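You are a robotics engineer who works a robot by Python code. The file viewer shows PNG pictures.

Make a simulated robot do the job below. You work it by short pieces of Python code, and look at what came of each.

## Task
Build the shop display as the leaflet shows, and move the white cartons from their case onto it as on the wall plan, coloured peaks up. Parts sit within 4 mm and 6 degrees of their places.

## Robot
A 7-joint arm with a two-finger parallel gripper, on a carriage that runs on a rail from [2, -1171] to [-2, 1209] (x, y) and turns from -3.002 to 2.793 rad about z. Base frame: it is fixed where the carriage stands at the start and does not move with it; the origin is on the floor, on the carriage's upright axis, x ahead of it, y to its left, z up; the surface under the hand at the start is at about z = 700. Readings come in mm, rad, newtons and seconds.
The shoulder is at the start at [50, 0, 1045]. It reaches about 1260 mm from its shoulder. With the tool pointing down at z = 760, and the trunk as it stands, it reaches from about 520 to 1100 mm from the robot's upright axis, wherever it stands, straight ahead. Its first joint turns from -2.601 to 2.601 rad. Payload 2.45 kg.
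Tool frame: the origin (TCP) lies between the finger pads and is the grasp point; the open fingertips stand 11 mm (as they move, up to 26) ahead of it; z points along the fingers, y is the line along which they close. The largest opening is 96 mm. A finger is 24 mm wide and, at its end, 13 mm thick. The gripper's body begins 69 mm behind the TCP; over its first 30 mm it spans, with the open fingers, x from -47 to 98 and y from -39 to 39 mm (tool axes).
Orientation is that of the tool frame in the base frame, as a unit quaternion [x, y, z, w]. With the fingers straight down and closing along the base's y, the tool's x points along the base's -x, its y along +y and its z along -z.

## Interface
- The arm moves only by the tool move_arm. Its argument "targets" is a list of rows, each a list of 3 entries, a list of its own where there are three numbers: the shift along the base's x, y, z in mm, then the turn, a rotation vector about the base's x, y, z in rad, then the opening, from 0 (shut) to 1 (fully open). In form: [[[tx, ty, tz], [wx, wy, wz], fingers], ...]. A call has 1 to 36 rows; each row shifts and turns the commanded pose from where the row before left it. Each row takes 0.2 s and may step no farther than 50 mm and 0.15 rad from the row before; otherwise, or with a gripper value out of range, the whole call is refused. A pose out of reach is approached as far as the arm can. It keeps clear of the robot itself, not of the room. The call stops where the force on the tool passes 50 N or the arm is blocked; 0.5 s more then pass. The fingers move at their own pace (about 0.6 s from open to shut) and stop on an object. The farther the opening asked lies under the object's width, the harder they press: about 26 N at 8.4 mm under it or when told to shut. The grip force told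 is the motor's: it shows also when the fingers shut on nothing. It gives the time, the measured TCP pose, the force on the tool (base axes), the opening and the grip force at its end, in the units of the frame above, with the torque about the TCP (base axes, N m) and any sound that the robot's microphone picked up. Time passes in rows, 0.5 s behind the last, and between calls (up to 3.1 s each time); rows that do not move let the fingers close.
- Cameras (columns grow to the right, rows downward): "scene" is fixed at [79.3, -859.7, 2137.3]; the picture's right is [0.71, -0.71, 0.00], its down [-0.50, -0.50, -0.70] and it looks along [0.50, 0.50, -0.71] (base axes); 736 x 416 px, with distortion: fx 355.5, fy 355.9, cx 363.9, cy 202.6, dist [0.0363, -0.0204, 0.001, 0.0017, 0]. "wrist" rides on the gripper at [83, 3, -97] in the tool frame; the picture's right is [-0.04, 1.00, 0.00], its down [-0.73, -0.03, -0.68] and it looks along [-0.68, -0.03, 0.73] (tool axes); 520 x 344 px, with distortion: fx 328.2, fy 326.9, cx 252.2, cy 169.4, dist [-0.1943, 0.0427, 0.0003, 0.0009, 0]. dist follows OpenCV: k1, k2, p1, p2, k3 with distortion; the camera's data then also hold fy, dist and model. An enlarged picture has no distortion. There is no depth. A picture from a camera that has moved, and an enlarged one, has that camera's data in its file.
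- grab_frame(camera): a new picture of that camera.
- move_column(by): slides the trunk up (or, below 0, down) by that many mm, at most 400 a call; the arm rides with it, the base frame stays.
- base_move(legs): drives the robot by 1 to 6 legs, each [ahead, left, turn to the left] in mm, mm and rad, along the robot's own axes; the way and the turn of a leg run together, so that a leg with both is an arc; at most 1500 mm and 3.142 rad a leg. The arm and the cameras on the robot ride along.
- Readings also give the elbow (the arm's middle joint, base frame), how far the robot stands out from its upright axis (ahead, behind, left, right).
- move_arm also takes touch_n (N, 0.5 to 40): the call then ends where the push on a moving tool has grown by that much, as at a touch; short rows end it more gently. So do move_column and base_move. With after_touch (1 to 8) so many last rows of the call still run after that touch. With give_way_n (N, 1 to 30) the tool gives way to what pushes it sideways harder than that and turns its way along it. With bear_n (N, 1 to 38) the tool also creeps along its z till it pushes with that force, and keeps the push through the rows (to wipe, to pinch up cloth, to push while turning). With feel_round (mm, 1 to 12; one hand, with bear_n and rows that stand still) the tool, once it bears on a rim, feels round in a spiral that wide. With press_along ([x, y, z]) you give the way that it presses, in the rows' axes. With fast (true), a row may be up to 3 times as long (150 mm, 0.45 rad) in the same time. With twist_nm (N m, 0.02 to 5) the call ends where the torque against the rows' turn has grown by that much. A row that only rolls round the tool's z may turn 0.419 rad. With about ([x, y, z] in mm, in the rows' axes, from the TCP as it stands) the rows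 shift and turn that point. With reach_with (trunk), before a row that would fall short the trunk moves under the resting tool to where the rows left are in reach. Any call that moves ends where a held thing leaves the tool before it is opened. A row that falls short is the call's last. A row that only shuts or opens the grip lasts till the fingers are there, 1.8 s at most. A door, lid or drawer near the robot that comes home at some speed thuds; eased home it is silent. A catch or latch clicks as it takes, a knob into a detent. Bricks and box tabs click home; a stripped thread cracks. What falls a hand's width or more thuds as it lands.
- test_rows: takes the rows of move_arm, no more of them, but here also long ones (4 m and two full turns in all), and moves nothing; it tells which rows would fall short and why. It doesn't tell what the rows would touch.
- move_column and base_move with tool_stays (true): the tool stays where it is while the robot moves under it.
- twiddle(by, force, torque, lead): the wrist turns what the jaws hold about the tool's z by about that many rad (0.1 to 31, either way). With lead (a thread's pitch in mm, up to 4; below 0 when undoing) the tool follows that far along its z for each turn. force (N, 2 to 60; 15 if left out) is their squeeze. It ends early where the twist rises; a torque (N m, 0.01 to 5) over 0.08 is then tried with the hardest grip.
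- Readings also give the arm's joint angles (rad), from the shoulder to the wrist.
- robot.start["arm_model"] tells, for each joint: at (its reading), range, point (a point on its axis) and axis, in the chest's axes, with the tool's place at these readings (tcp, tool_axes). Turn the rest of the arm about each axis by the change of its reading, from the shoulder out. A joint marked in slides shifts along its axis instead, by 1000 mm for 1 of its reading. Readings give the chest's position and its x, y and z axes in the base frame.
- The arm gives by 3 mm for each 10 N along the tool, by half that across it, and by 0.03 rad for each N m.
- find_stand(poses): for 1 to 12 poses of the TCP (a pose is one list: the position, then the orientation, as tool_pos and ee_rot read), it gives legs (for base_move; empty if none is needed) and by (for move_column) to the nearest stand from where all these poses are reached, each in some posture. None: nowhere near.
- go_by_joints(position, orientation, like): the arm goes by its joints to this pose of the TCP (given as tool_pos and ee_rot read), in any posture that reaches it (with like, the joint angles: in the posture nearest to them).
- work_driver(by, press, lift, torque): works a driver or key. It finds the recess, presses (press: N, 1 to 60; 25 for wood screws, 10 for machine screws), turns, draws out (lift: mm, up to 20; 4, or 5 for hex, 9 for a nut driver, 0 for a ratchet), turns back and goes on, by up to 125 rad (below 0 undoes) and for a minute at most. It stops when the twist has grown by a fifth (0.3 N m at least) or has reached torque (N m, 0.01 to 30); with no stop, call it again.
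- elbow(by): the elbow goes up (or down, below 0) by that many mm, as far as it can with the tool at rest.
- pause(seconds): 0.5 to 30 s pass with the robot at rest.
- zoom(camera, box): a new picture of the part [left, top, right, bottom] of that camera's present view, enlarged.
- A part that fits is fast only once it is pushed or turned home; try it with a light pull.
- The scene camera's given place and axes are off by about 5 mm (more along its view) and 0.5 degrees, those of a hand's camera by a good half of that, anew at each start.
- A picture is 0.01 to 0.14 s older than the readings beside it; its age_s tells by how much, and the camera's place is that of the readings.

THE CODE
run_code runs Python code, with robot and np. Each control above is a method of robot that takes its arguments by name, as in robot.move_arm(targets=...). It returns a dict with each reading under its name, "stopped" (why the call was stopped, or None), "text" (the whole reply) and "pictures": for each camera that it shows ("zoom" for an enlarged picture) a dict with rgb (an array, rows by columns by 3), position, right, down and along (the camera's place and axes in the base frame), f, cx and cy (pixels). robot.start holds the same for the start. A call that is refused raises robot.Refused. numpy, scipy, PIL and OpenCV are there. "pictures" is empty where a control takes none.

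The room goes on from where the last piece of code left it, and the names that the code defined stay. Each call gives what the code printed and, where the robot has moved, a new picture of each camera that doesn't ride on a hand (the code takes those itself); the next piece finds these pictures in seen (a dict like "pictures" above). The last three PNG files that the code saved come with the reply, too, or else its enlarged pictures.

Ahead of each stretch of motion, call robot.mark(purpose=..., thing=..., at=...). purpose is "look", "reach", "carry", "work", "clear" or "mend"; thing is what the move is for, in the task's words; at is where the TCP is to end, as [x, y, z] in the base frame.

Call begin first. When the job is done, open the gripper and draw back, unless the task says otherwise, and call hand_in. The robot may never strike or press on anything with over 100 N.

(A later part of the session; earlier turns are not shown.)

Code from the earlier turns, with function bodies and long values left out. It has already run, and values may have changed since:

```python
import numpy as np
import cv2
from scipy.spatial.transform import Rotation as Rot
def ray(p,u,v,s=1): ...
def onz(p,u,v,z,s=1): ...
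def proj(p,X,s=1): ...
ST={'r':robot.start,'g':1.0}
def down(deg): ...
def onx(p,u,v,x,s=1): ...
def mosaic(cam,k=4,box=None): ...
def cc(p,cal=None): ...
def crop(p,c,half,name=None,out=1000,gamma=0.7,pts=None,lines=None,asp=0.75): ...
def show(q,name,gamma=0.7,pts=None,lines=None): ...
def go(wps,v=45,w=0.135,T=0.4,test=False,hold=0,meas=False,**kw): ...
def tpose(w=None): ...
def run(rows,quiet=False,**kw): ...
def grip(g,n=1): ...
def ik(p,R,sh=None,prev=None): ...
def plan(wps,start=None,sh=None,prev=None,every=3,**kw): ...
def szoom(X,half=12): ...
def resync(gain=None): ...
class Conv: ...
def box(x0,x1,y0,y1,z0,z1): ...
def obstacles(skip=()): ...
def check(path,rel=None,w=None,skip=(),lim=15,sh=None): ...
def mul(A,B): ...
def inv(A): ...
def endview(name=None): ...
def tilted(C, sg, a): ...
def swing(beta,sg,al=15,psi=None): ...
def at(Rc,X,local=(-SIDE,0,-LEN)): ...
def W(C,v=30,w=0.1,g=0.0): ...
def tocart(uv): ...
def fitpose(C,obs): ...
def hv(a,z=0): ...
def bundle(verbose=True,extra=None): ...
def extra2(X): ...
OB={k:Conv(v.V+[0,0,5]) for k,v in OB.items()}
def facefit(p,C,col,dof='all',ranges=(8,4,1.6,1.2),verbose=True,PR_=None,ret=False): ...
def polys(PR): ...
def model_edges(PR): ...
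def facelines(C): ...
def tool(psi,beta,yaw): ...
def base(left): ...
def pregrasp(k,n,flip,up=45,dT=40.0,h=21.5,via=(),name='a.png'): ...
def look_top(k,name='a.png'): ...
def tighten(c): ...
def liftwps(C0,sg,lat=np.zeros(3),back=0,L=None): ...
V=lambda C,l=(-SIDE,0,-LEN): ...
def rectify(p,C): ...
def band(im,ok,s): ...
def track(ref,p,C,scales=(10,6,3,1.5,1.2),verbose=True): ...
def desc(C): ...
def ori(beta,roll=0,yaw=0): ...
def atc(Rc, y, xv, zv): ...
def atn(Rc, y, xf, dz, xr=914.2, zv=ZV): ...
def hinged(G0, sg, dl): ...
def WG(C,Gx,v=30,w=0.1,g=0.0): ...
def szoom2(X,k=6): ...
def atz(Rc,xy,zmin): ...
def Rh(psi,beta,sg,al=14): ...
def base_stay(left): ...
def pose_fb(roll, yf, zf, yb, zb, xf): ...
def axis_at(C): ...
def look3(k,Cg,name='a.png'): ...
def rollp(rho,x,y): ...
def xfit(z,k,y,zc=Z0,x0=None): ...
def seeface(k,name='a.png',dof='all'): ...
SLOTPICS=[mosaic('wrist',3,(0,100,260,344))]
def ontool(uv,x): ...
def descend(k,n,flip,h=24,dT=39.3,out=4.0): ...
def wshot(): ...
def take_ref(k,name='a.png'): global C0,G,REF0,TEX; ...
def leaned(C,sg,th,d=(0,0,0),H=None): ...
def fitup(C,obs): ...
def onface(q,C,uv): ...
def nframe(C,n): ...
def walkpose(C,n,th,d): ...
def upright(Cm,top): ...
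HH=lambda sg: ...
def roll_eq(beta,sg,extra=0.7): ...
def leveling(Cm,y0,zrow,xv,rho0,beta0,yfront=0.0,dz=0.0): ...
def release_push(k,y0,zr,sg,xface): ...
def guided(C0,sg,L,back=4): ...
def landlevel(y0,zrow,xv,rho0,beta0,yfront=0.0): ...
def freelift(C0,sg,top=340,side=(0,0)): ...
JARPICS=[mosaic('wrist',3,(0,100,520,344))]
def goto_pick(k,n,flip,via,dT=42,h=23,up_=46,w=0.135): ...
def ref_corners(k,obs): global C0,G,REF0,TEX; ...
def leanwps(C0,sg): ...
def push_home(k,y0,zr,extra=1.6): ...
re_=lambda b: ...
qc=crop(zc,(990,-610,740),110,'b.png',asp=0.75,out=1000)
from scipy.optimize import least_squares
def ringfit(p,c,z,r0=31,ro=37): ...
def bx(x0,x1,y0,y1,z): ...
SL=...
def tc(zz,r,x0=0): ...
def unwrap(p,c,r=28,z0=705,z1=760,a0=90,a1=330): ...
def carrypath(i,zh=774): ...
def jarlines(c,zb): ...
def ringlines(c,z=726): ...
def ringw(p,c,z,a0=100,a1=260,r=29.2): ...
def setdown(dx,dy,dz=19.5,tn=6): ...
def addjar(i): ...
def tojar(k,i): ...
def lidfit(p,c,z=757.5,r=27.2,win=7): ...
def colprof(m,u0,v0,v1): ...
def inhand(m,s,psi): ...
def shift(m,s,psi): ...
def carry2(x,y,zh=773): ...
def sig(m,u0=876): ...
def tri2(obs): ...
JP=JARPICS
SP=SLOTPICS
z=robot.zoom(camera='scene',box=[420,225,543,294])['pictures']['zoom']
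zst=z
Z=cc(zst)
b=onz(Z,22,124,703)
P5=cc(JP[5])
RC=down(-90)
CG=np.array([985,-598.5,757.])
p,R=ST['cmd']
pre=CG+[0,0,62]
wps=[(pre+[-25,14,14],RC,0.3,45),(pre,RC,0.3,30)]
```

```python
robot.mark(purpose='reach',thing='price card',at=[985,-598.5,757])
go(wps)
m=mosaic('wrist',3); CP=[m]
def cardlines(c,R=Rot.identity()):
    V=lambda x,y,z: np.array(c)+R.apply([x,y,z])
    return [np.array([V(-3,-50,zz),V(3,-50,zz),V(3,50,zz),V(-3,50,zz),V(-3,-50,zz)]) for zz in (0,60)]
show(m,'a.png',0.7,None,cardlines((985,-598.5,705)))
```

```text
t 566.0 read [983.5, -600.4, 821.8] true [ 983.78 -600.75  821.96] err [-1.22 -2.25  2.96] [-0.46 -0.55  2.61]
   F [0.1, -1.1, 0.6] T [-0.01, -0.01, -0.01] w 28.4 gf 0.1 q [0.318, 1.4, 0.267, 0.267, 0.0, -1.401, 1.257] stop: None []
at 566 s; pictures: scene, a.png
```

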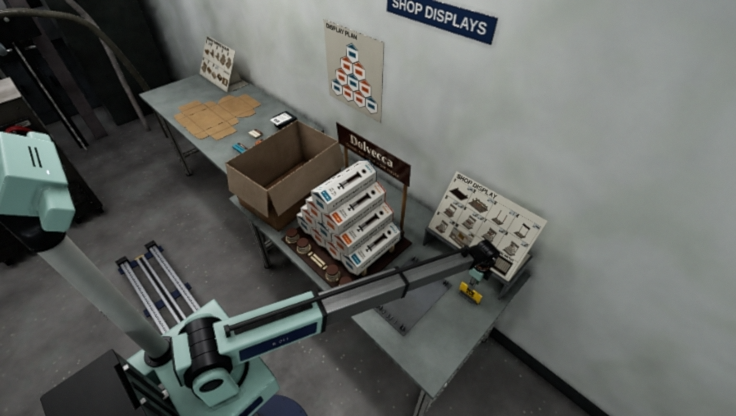

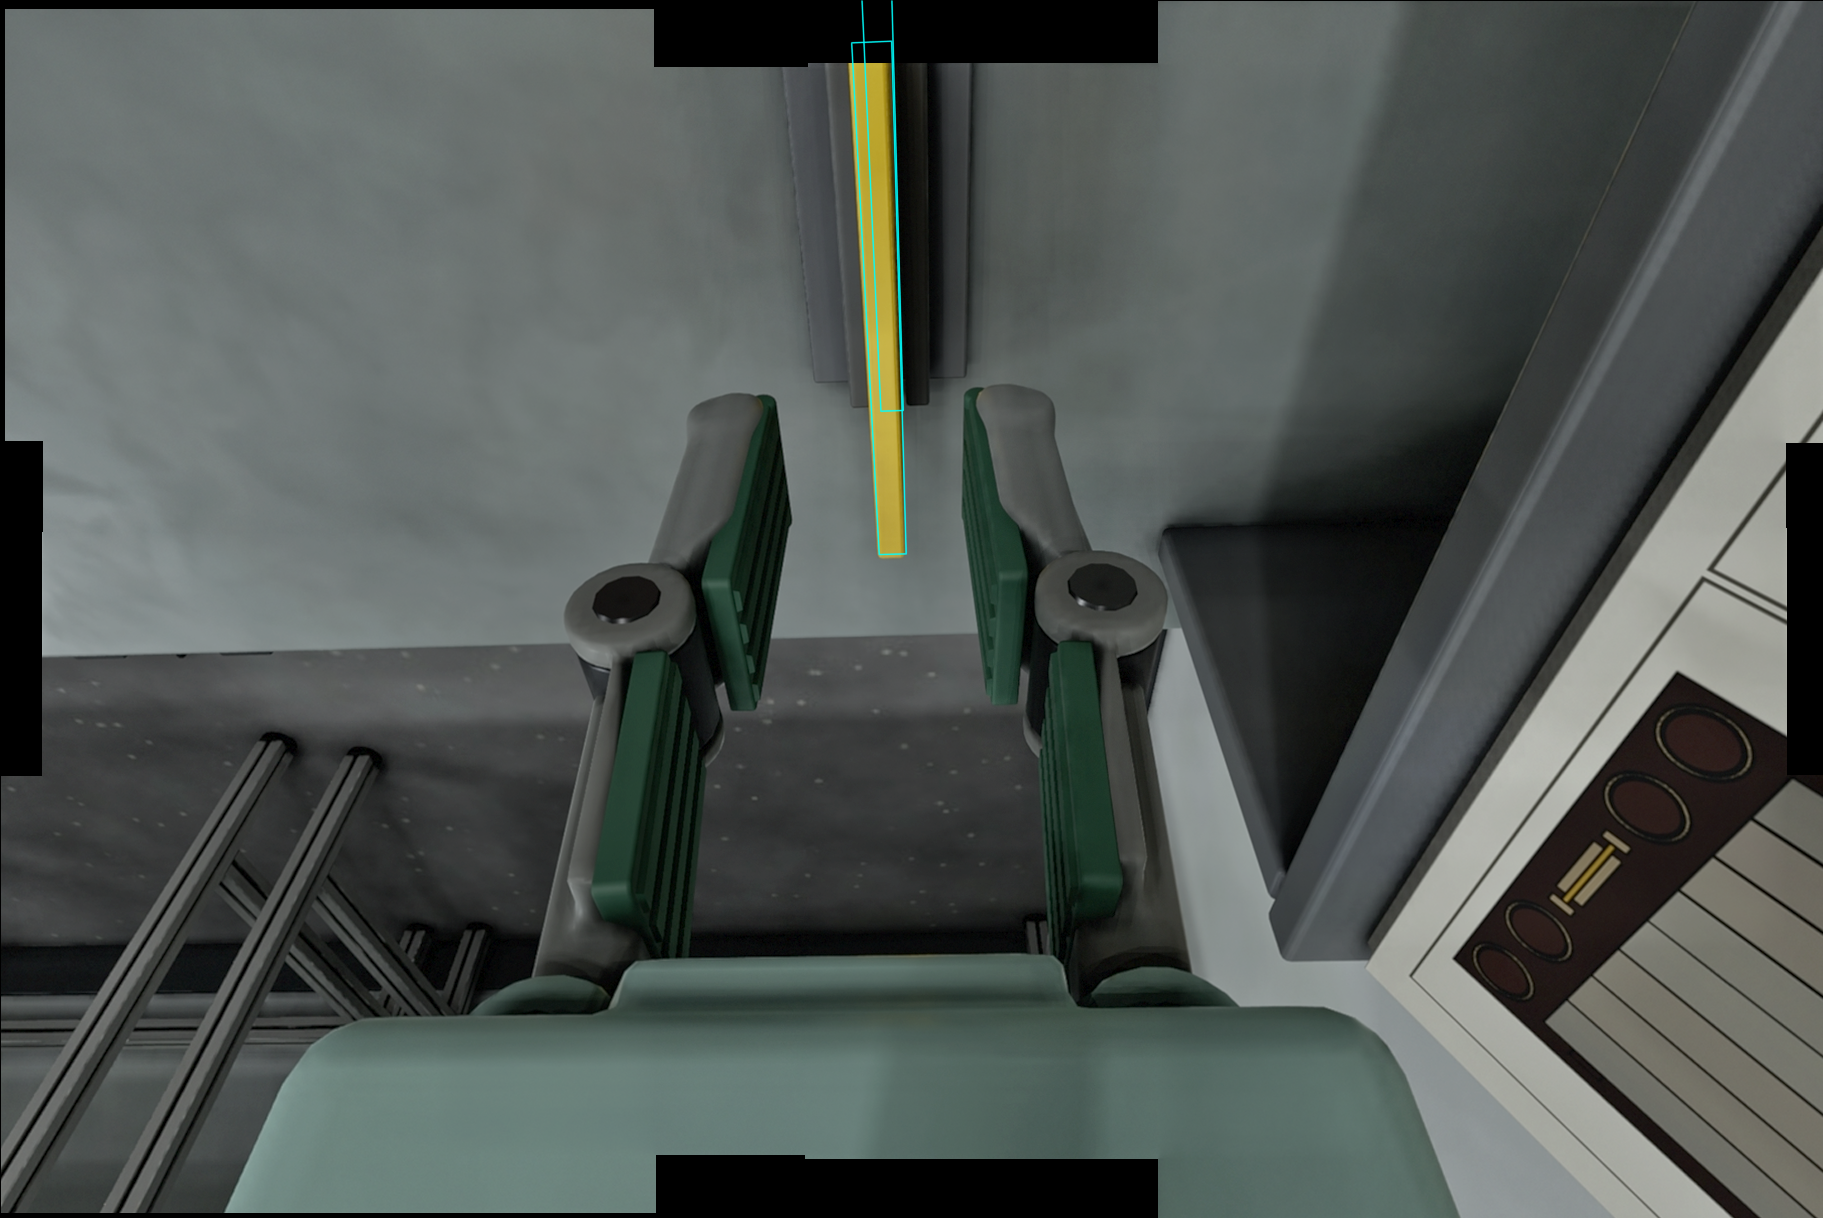

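```python
go([([985.9,-597.2,754.5],RC,0.3,22)])
m=mosaic('wrist',3); CP.append(m)
show(m,'a.png',0.7,None,cardlines((984.8,-599.2,705)))
```

```text
t 567.5 read [985.5, -597.0, 757.0] true [ 984.06 -597.52  754.75] err [-1.84 -0.32  0.25] [-0.14 -0.21  2.67]
   F [-0.2, 0.0, -0.1] T [-0.02, 0.0, -0.02] w 28.4 gf 0.1 q [0.314, 1.335, 0.274, 0.274, 0.0, -1.335, 1.258] stop: None []
at 568 s; pictures: scene, a.png
```

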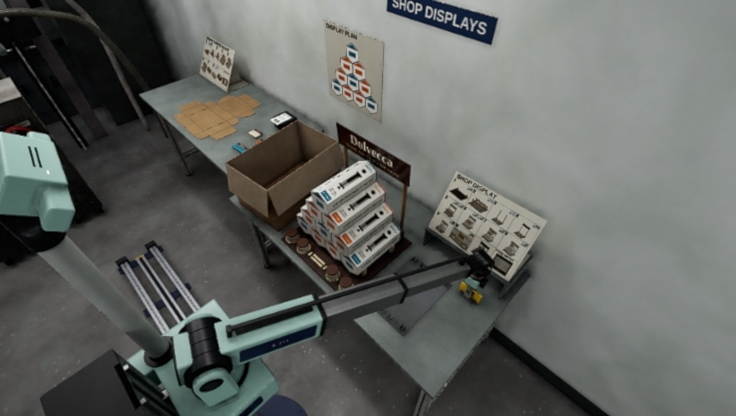

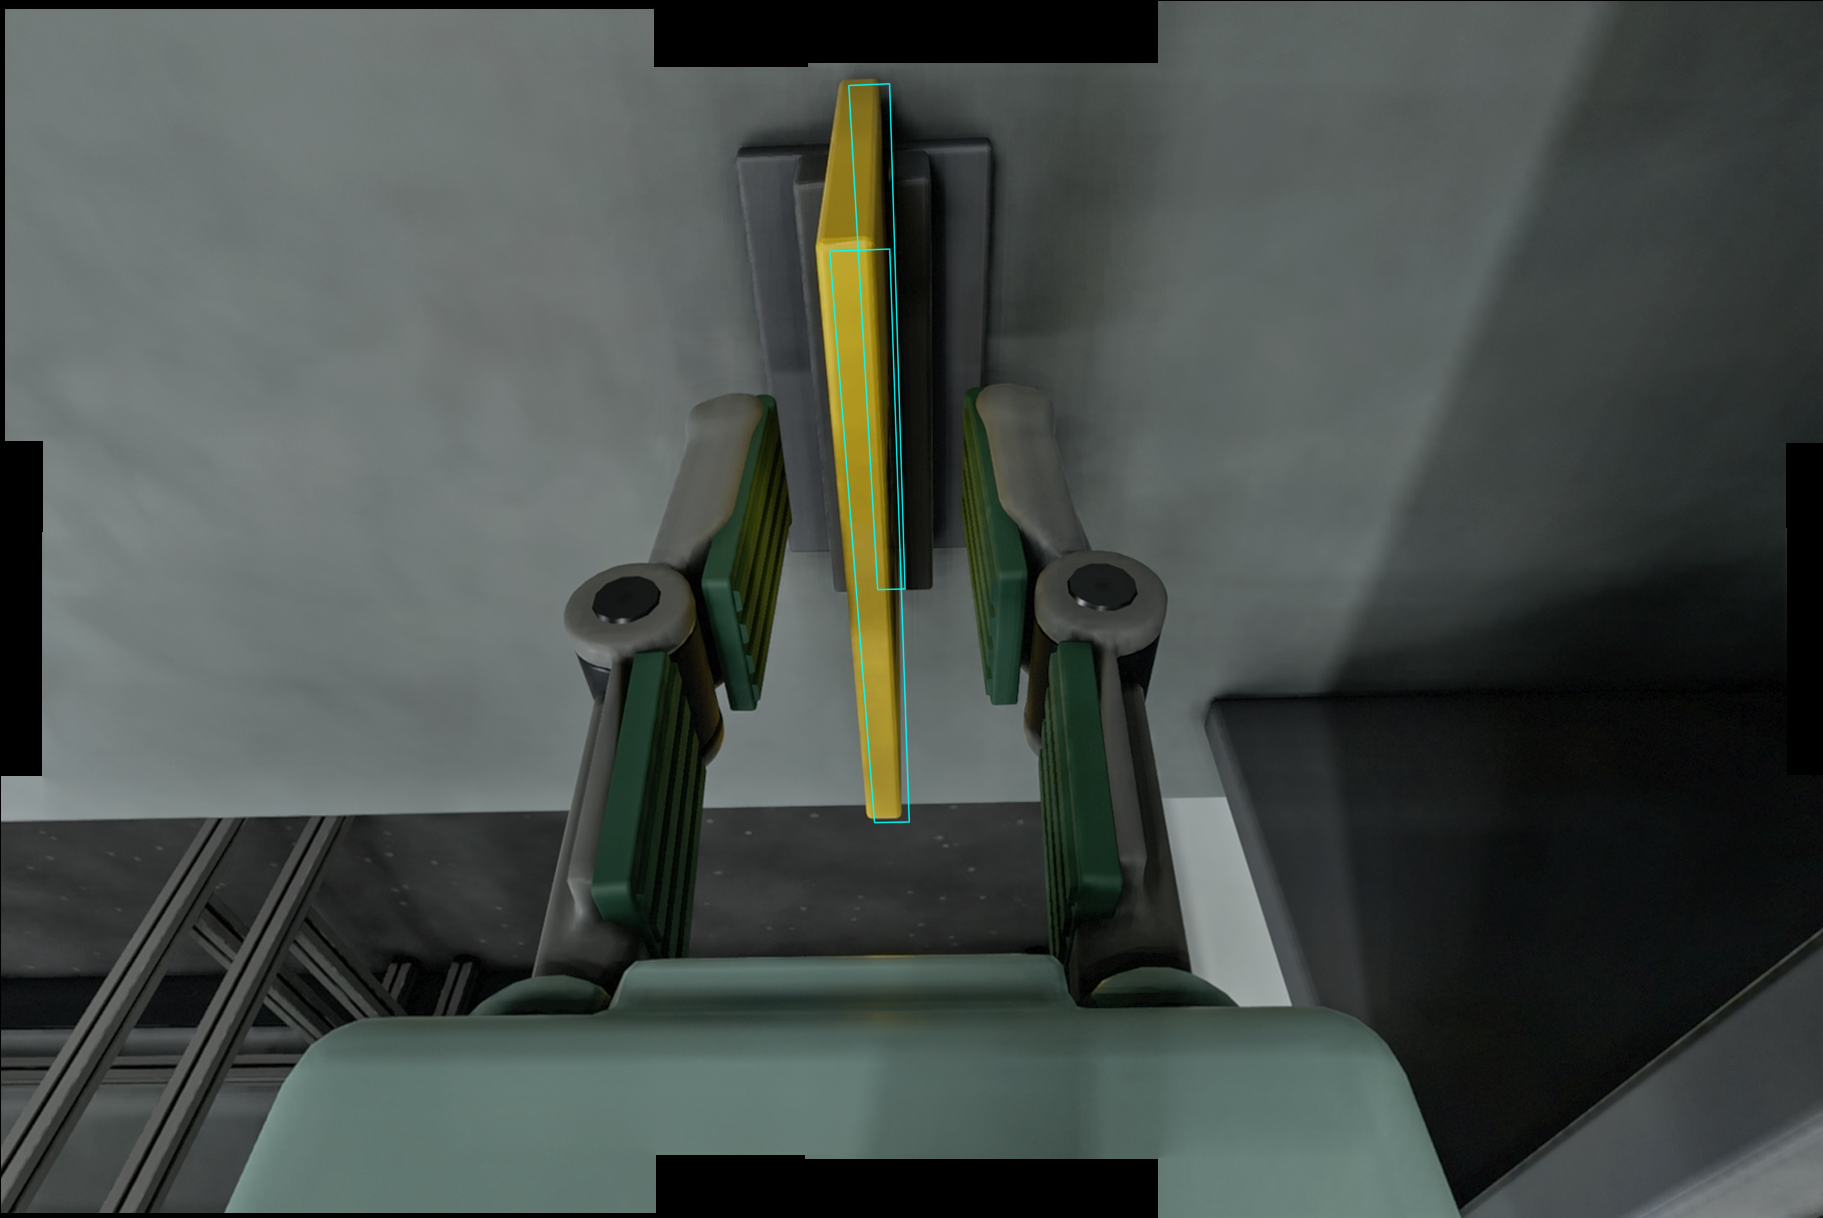

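```python
grip(0)
m=mosaic('wrist',3); CP.append(m); Tc=tpose()
show(m,'a.png',0.7)
```

```text
t 568.3 read [985.5, -597.0, 756.9] true [ 984.06 -597.52  754.65] err [-1.84 -0.32  0.15] [-0.18 -0.34  2.58]
   F [0.1, 1.0, -0.8] T [0.02, 0.01, -0.04] w 6.2 gf 25.3 q [0.314, 1.335, 0.274, 0.274, 0.0, -1.335, 1.258] stop: None []
at 568 s; pictures: scene, a.png
```

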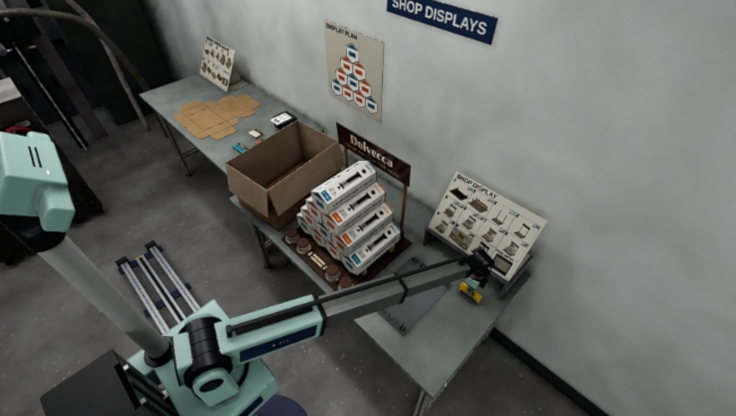

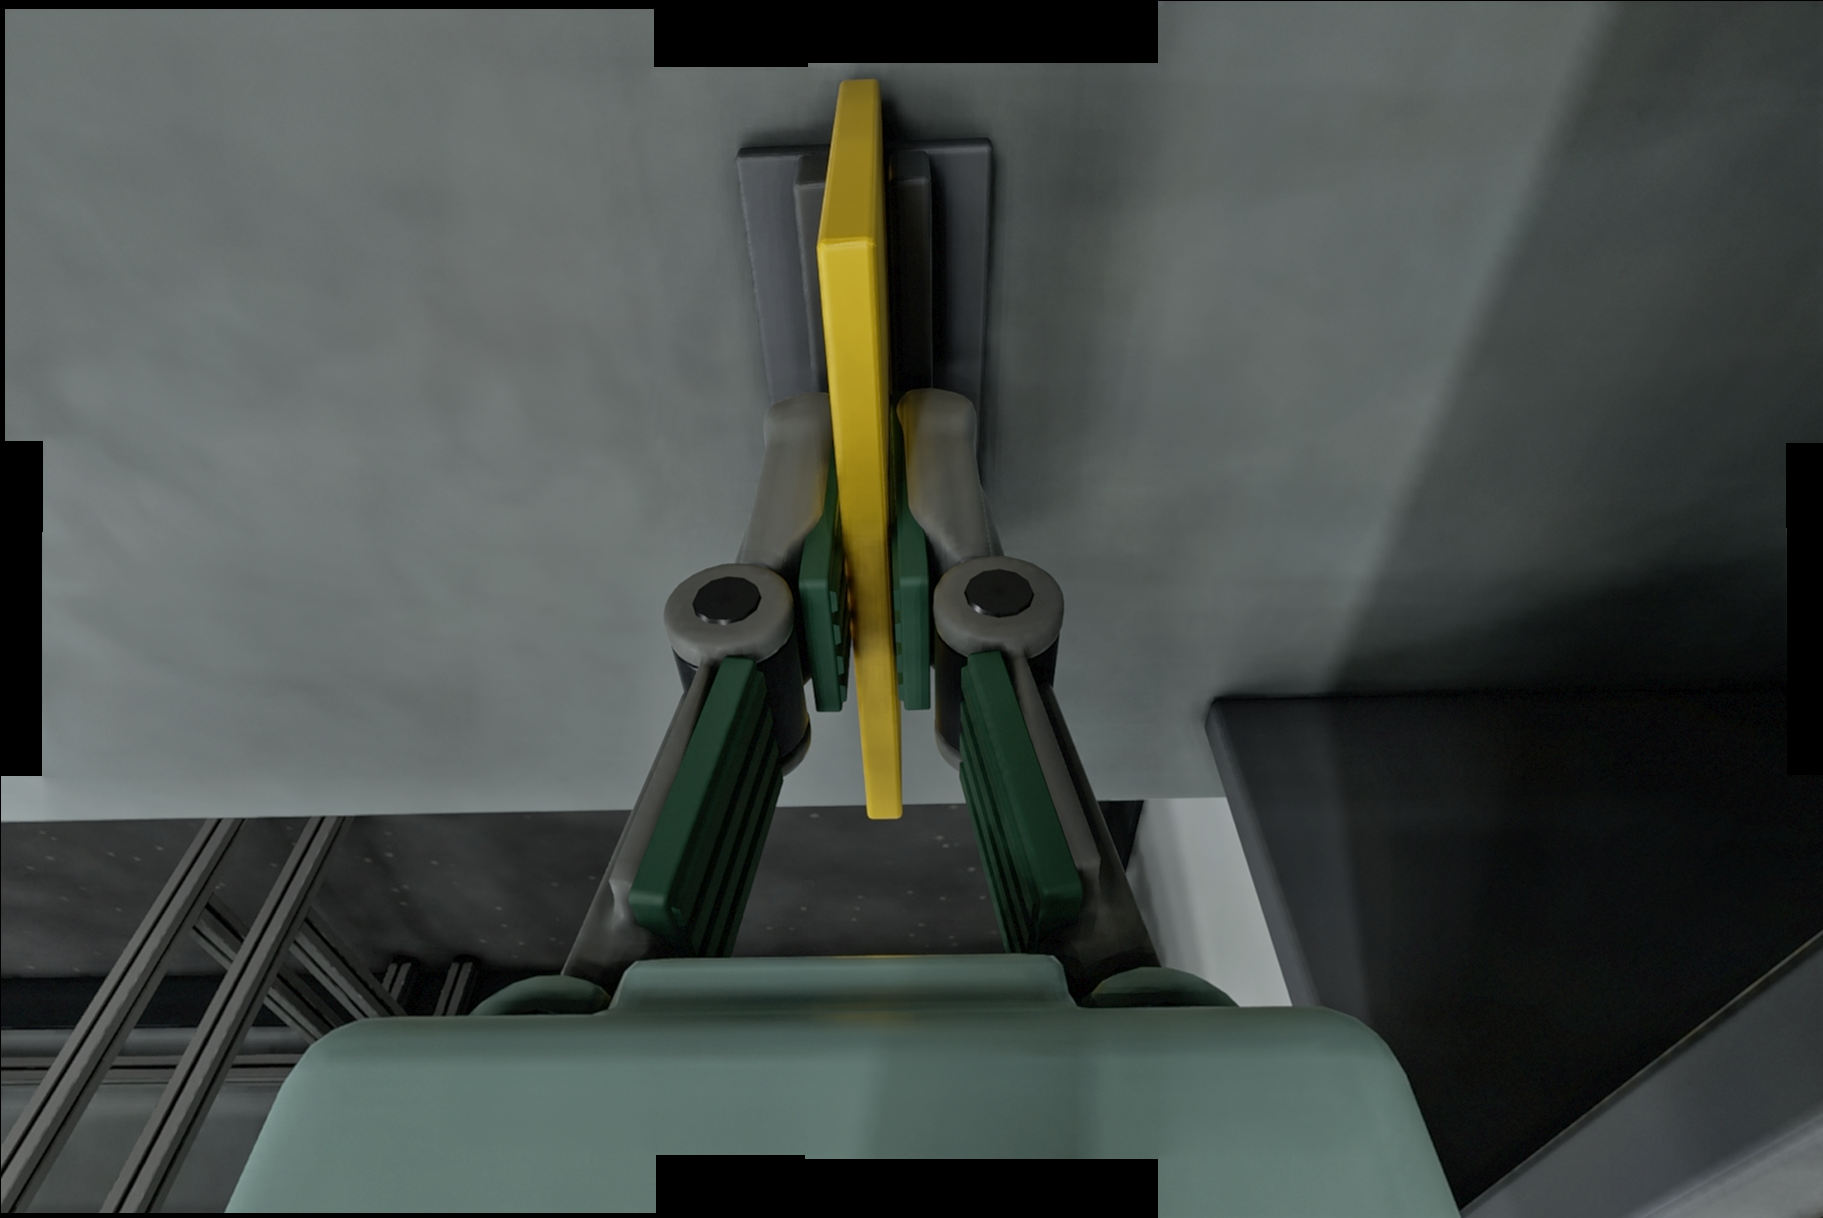

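```python
P=cc(m)
loc=np.array([[-3,50,0],[3,50,0],[-3,50,60],[3,50,60],[-3,-50,60],[3,-50,60]],float)
px=np.array([(839,79),(879,78),(817,242),(875,240),(866.5,819),(902.5,818)])
def f_(v): return (proj(P,v[:3]+Rot.from_rotvec([0,v[3],v[4]]).apply(loc))-px).ravel()
s=least_squares(f_,[984,-599,705,0,0]); print(s.x,np.round(s.fun,1))
CARDREL=mul(inv(Tc),(s.x[:3],Rot.from_rotvec([0,s.x[3],s.x[4]]))); print(s.x[:3]-Tc[0])
OB.pop('card',None)
p,R=ST['cmd']
wps=[(p+[0,0,22],R,0,12),(p+[0,0,70],R,0,30),(np.r_[578,-325,848],RC,0,45)]
Q=plan(wps,every=0); res=check(ST['path'],w=6,lim=25)
robot.mark(purpose='carry',thing='price card',at=[618.3,11.5,767])
r=go(wps)
assert r['stopped'] is None and 4<r['gripper_width']<8
base(308)
resync(0.9)
m=mosaic('wrist',3); CP.append(m); show(m,'a.png',0.7,None,SL)
```

```text
[ 983.48 -598.4   704.7     0.      0.  ] [-0.4 -0.   0.4 -0.7 -1.   0.5  1.1  0.2  0.6 -0.4 -0.6 -0.1]
[ -0.59  -0.88 -49.95]
rows 17 min [  0.05   1.31 548.12   0.    -1.4    1.26] max [   0.31    1.4  1010.76    0.     -1.31    1.52] step [ 0.03  0.02 40.93  0.    0.02  0.03]
close: [(9.8, 3, ('wrist', 'stand')), (11.8, 3, ('arm', 'stand'))]
t 572.2 read [577.3, -325.6, 850.3] true [ 576.55 -325.23  850.73] err [-1.45 -0.23  2.73] [-1.21 -2.45  3.53]
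   F [0.0, 0.6, -1.0] T [-0.04, 0.01, 0.0] w 6.2 gf 25.0 q [0.056, 1.311, 0.044, 0.044, 0.0, -1.309, 1.518] stop: None []
[0.5  5.6  0.01] [-0.4, 3.3, 1207.2] [577.4, -21.9, 850.0] [576.16 -20.92 849.84] [574.46 -21.35 848.  ] None 574.5
resync [ 2.32 -0.06  1.92] [-0.75  0.47  1.82]
at 574 s; pictures: scene, a.png
```

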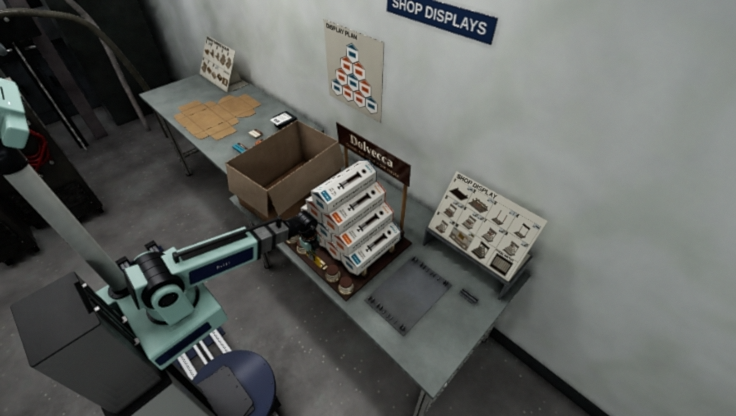

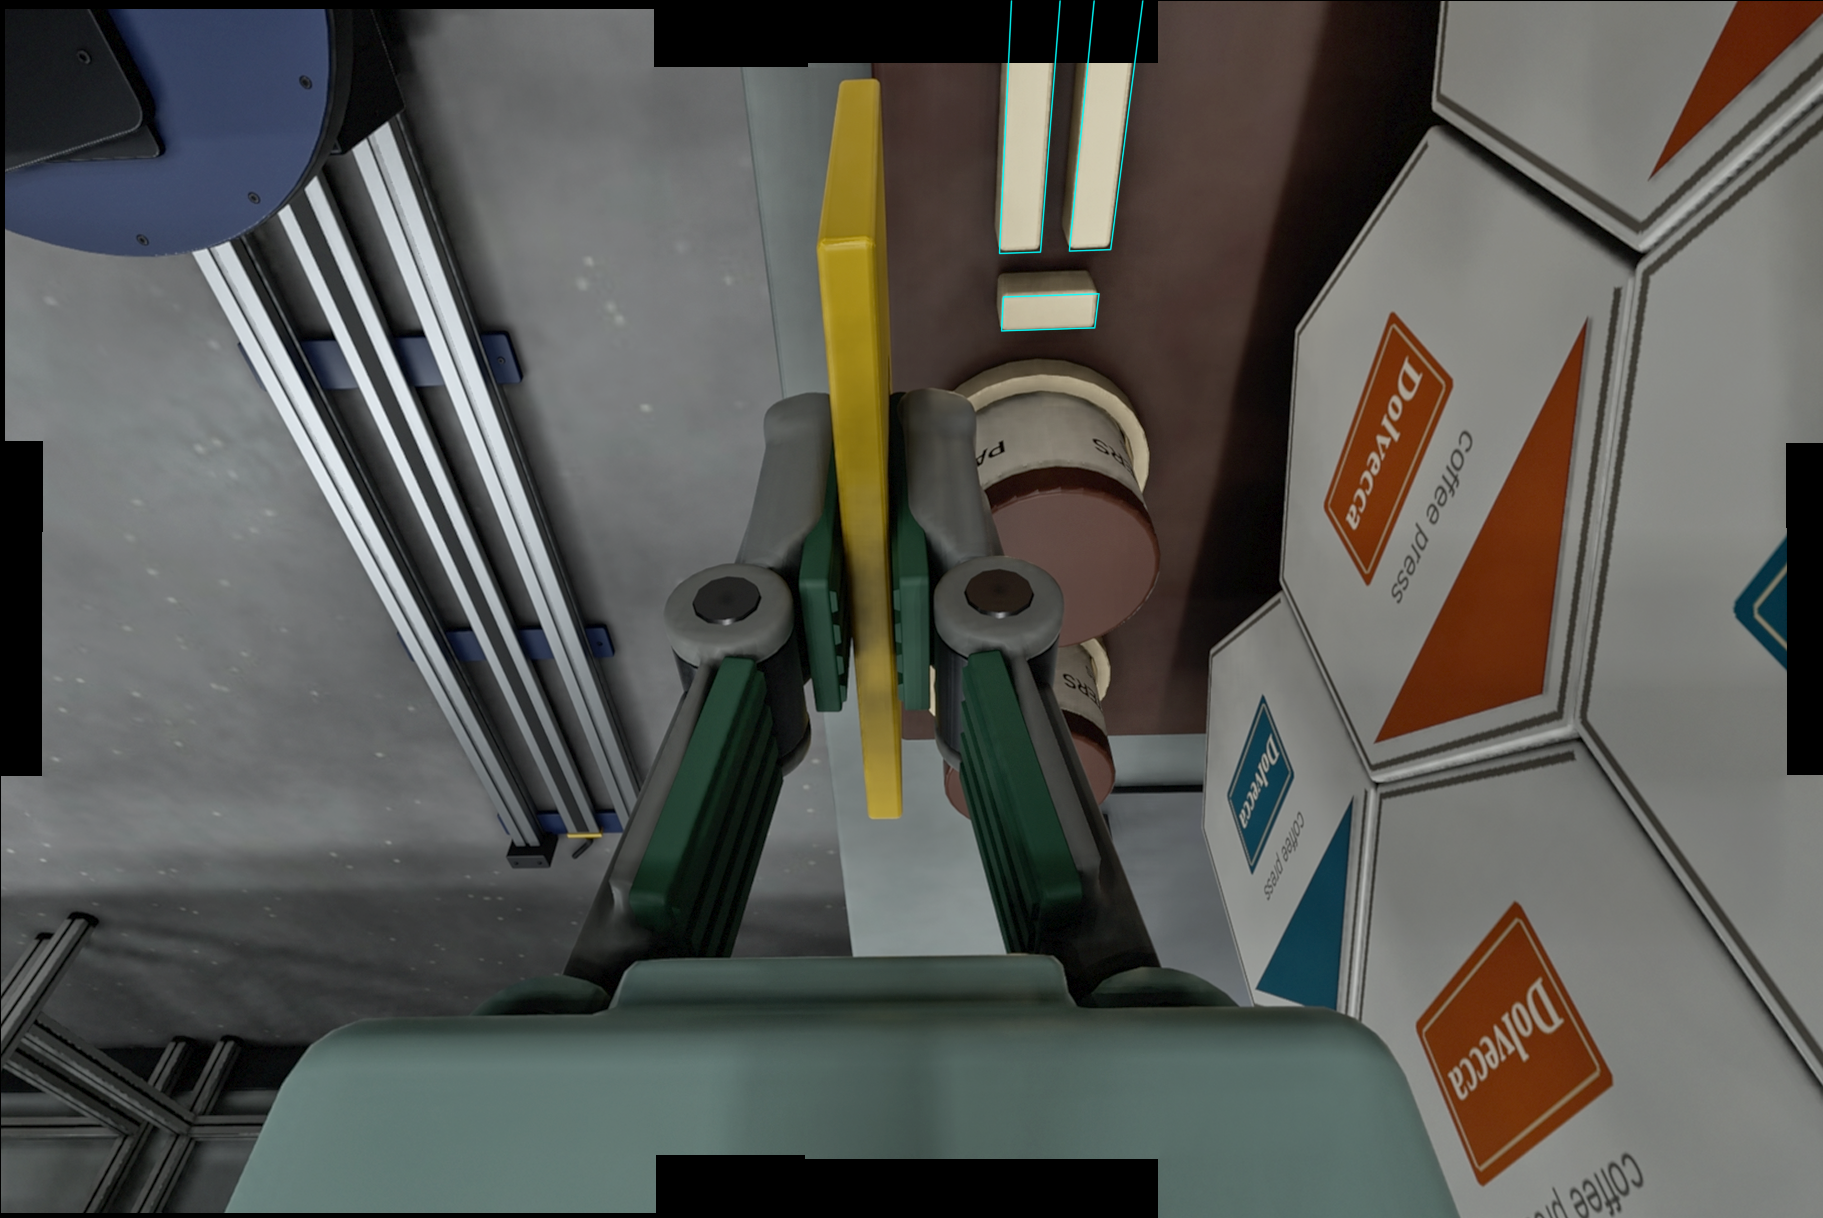

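```python
wps=[([614,10,805],RC,0,20),([618.6,12.0,797],RC,0,12),([618.6,12.0,784],RC,0,10)]
Q=plan(wps,every=0); res=check(ST['path'],w=6,lim=25)
go(wps)
m=mosaic('wrist',3); CP.append(m); Cw=mul(tpose(),CARDREL); print(Cw[0],Cw[1].as_rotvec()*1e3)
show(m,'a.png',0.7,None,SL)
X=np.r_[618,11,745]; z=szoom(X); crop(z,X,110,'b.png'); X2=np.r_[618,11,900]; z2=szoom(X2); show(z2,'c.png',0.6)
```

```text
rows 8 min [ -0.02   1.22 546.09  -0.    -1.31   1.52] max [  0.05   1.31 605.41   0.    -1.22   1.59] step [ 0.02  0.02 13.24  0.    0.02  0.02]
close: [(-6.5, 8, ('wrist', 'L1')), (-6.5, 8, ('wrist', 'M2')), (-5.6, 8, ('wrist', 'L2')), (-5.6, 8, ('wrist', 'R1')), (-4.5, 8, ('arm', 'L1')), (-4.5, 8, ('arm', 'L2')), (-4.5, 8, ('arm', 'M2')), (-4.5, 8, ('arm', 'R1')), (12.2, 8, ('body', 'M4')), (13.5, 7, ('body', 'R1')), (13.5, 8, ('body', 'M2')), (13.5, 8, ('body', 'R2')), (13.7, 8, ('body', 'M1')), (14.0, 6, ('body', 'L2')), (15.3, 8, ('wrist', 'M3')), (15.3, 8, ('wrist', 'R2')), (19.2, 8, ('linkp', 'M4')), (20.5, 8, ('linkp', 'M2')), (20.7, 8, ('linkp', 'M1'))]
t 576.5 read [618.1, 13.0, 788.8] true [618.72  12.55 787.48] err [0.12 0.55 3.48] [0.7  0.28 5.08]
   F [-0.2, 0.2, -0.3] T [0.01, 0.04, -0.01] w 6.2 gf 25.3 q [-0.007, 1.229, 0.072, 0.072, 0.0, -1.229, 1.58] stop: None []
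[618.11  11.71 737.53] [0.87 2.27 3.62]
at 576 s; pictures: scene, a.png, b.png, c.png
```

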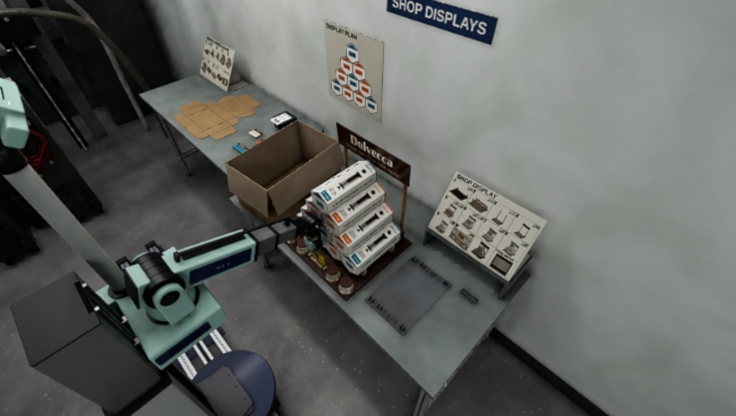

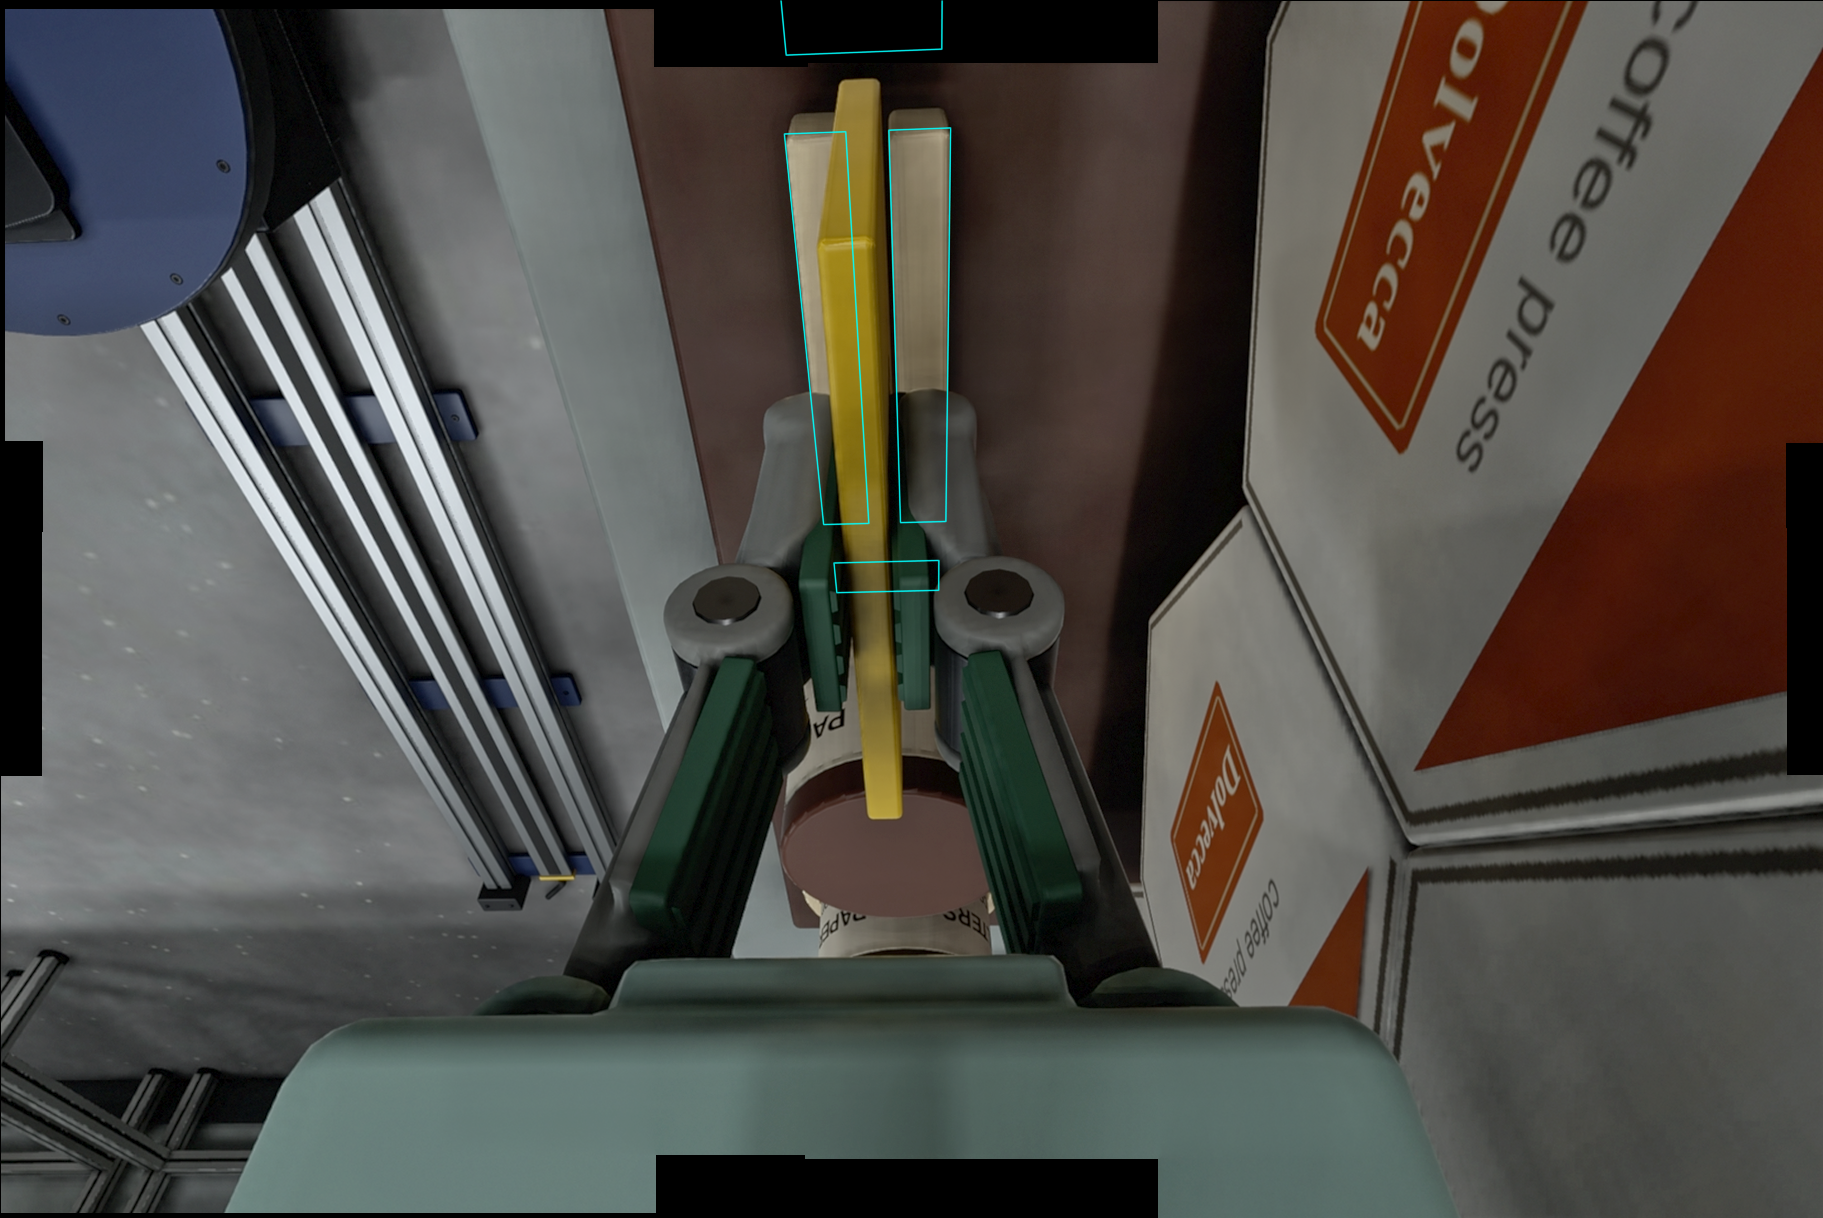

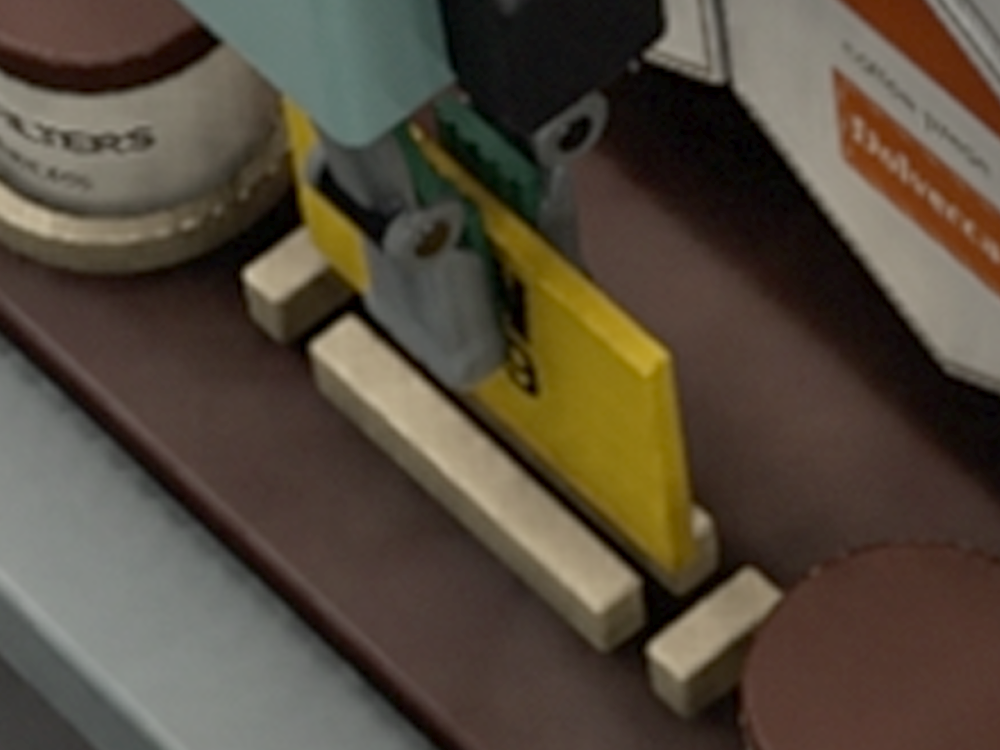

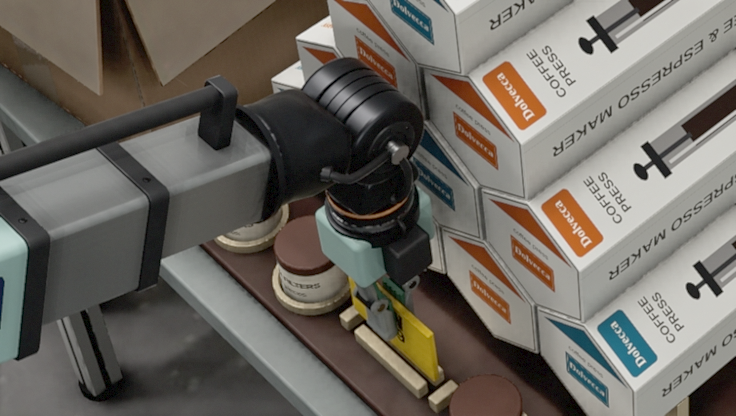

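```python
P=cc(m); g=cv2.GaussianBlur(m['rgb'].astype(np.float32).mean(2),(0,0),0.8)
def edge(v,u0,u1,sg):
    d=np.gradient(g[v-4:v+5,u0:u1].mean(0))*sg; i=d.argmax(); w=np.clip(d[i-2:i+3],0,None); return u0+(w*np.arange(i-2,i+3)).sum()/w.sum()
for v in (150,220,300,370):
    o=[]
    for x,sg in ((604.9,1),(621.9,1),(631.9,-1)):
        yy=onz(P,870,v,727)[1]; u0=int(proj(P,[x,yy,727])[0][0]); e=edge(v,u0-7,u0+9,sg); o.append(np.round(onz(P,e,v,726.5)[:2],2))
    print(v,o,'mid',(o[0][0]+o[2][0])/2)
print([np.round(onz(P,*a,715),1) for a in ((815,112),(915,108))],[np.round(onz(P,*a,727),1) for a in ((810,136),(918,131))])
crop(m,(868,200),150,'a.png',out=1000,asp=1.0,gamma=0.6,lines=cardlines(Cw[0],Cw[1]));
```

```text
150 [array([604.97,  48.82]), array([621.8 ,  48.25]), array([631.75,  47.91])] mid 618.36
220 [array([605.04,  37.38]), array([621.88,  36.82]), array([631.84,  36.48])] mid 618.44
300 [array([605.06,  22.82]), array([621.89,  22.26]), array([631.74,  21.93])] mid 618.4
370 [array([605.1 ,   8.53]), array([621.96,   7.98]), array([631.88,   7.66])] mid 618.49
[array([609.2,  51.3, 715. ]), array([626.4,  51.3, 715. ])] [array([609.1,  51. , 727. ]), array([626.7,  51.1, 727. ])]
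at 576 s; pictures: a.png
```

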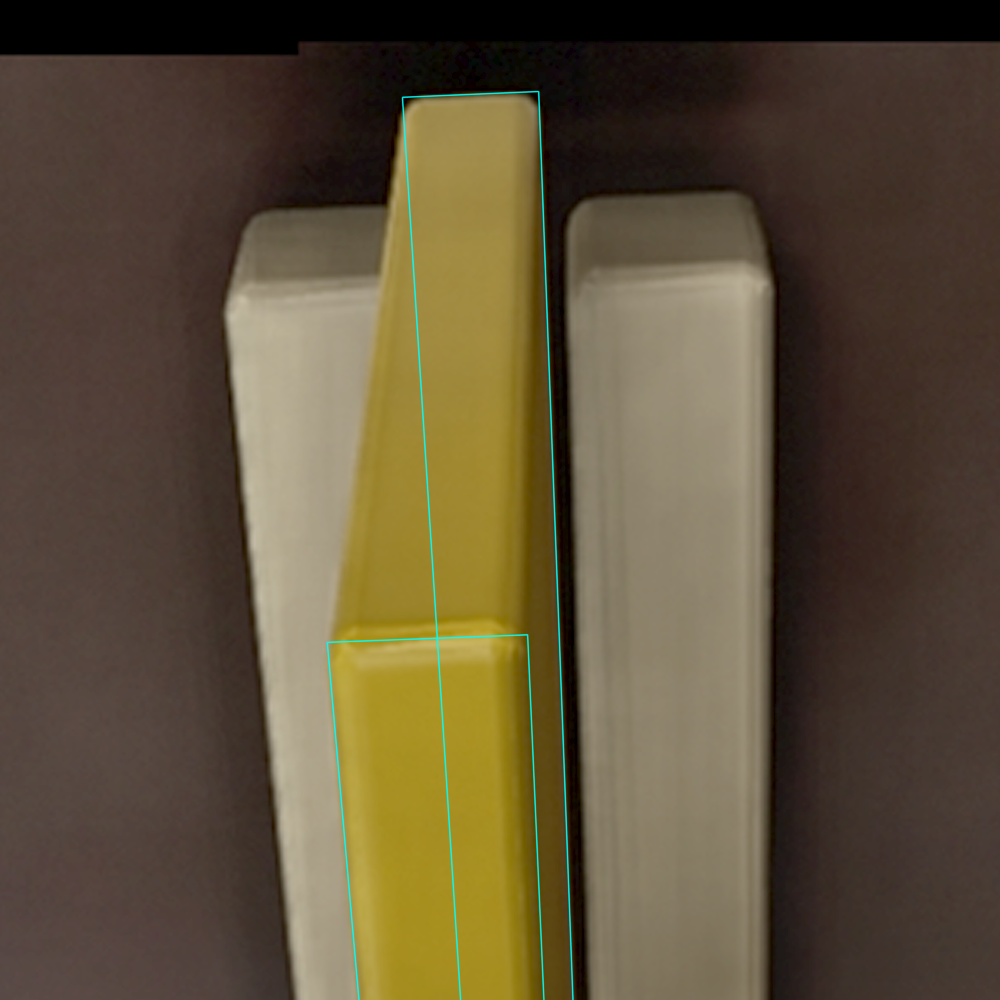

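```python
rows=[[[0.3,-0.4,-3.5],[0,0,0],0]]+[[[0,0,-3.3],[0,0,0],0]]*7
run(rows,touch_n=6)
m=mosaic('wrist',3); CP.append(m); Cw=mul(tpose(),CARDREL); print(Cw[0],Cw[1].as_rotvec()*1e3)
show(m,'a.png',0.7)
X=np.r_[618,11,745]; z=szoom(X); crop(z,X,110,'b.png');
```

```text
t 578.8 read [619.2, 10.9, 765.1] true [617.48  12.03 765.58] err [-1.42  0.43  0.  ] [-0.56 -0.44  3.58]
   F [0.6, 0.2, 0.8] T [0.0, -0.04, 0.01] w 6.2 gf 25.2 q [-0.005, 1.194, 0.075, 0.075, 0.0, -1.192, 1.58] stop: stopped in row 8: the force on the tool changed by as much as was asked; the commanded pose now lies on the row's line, as far along as the tool got []
[616.9   11.13 715.63] [-0.38  1.55  2.12]
at 579 s; pictures: scene, a.png, b.png
```

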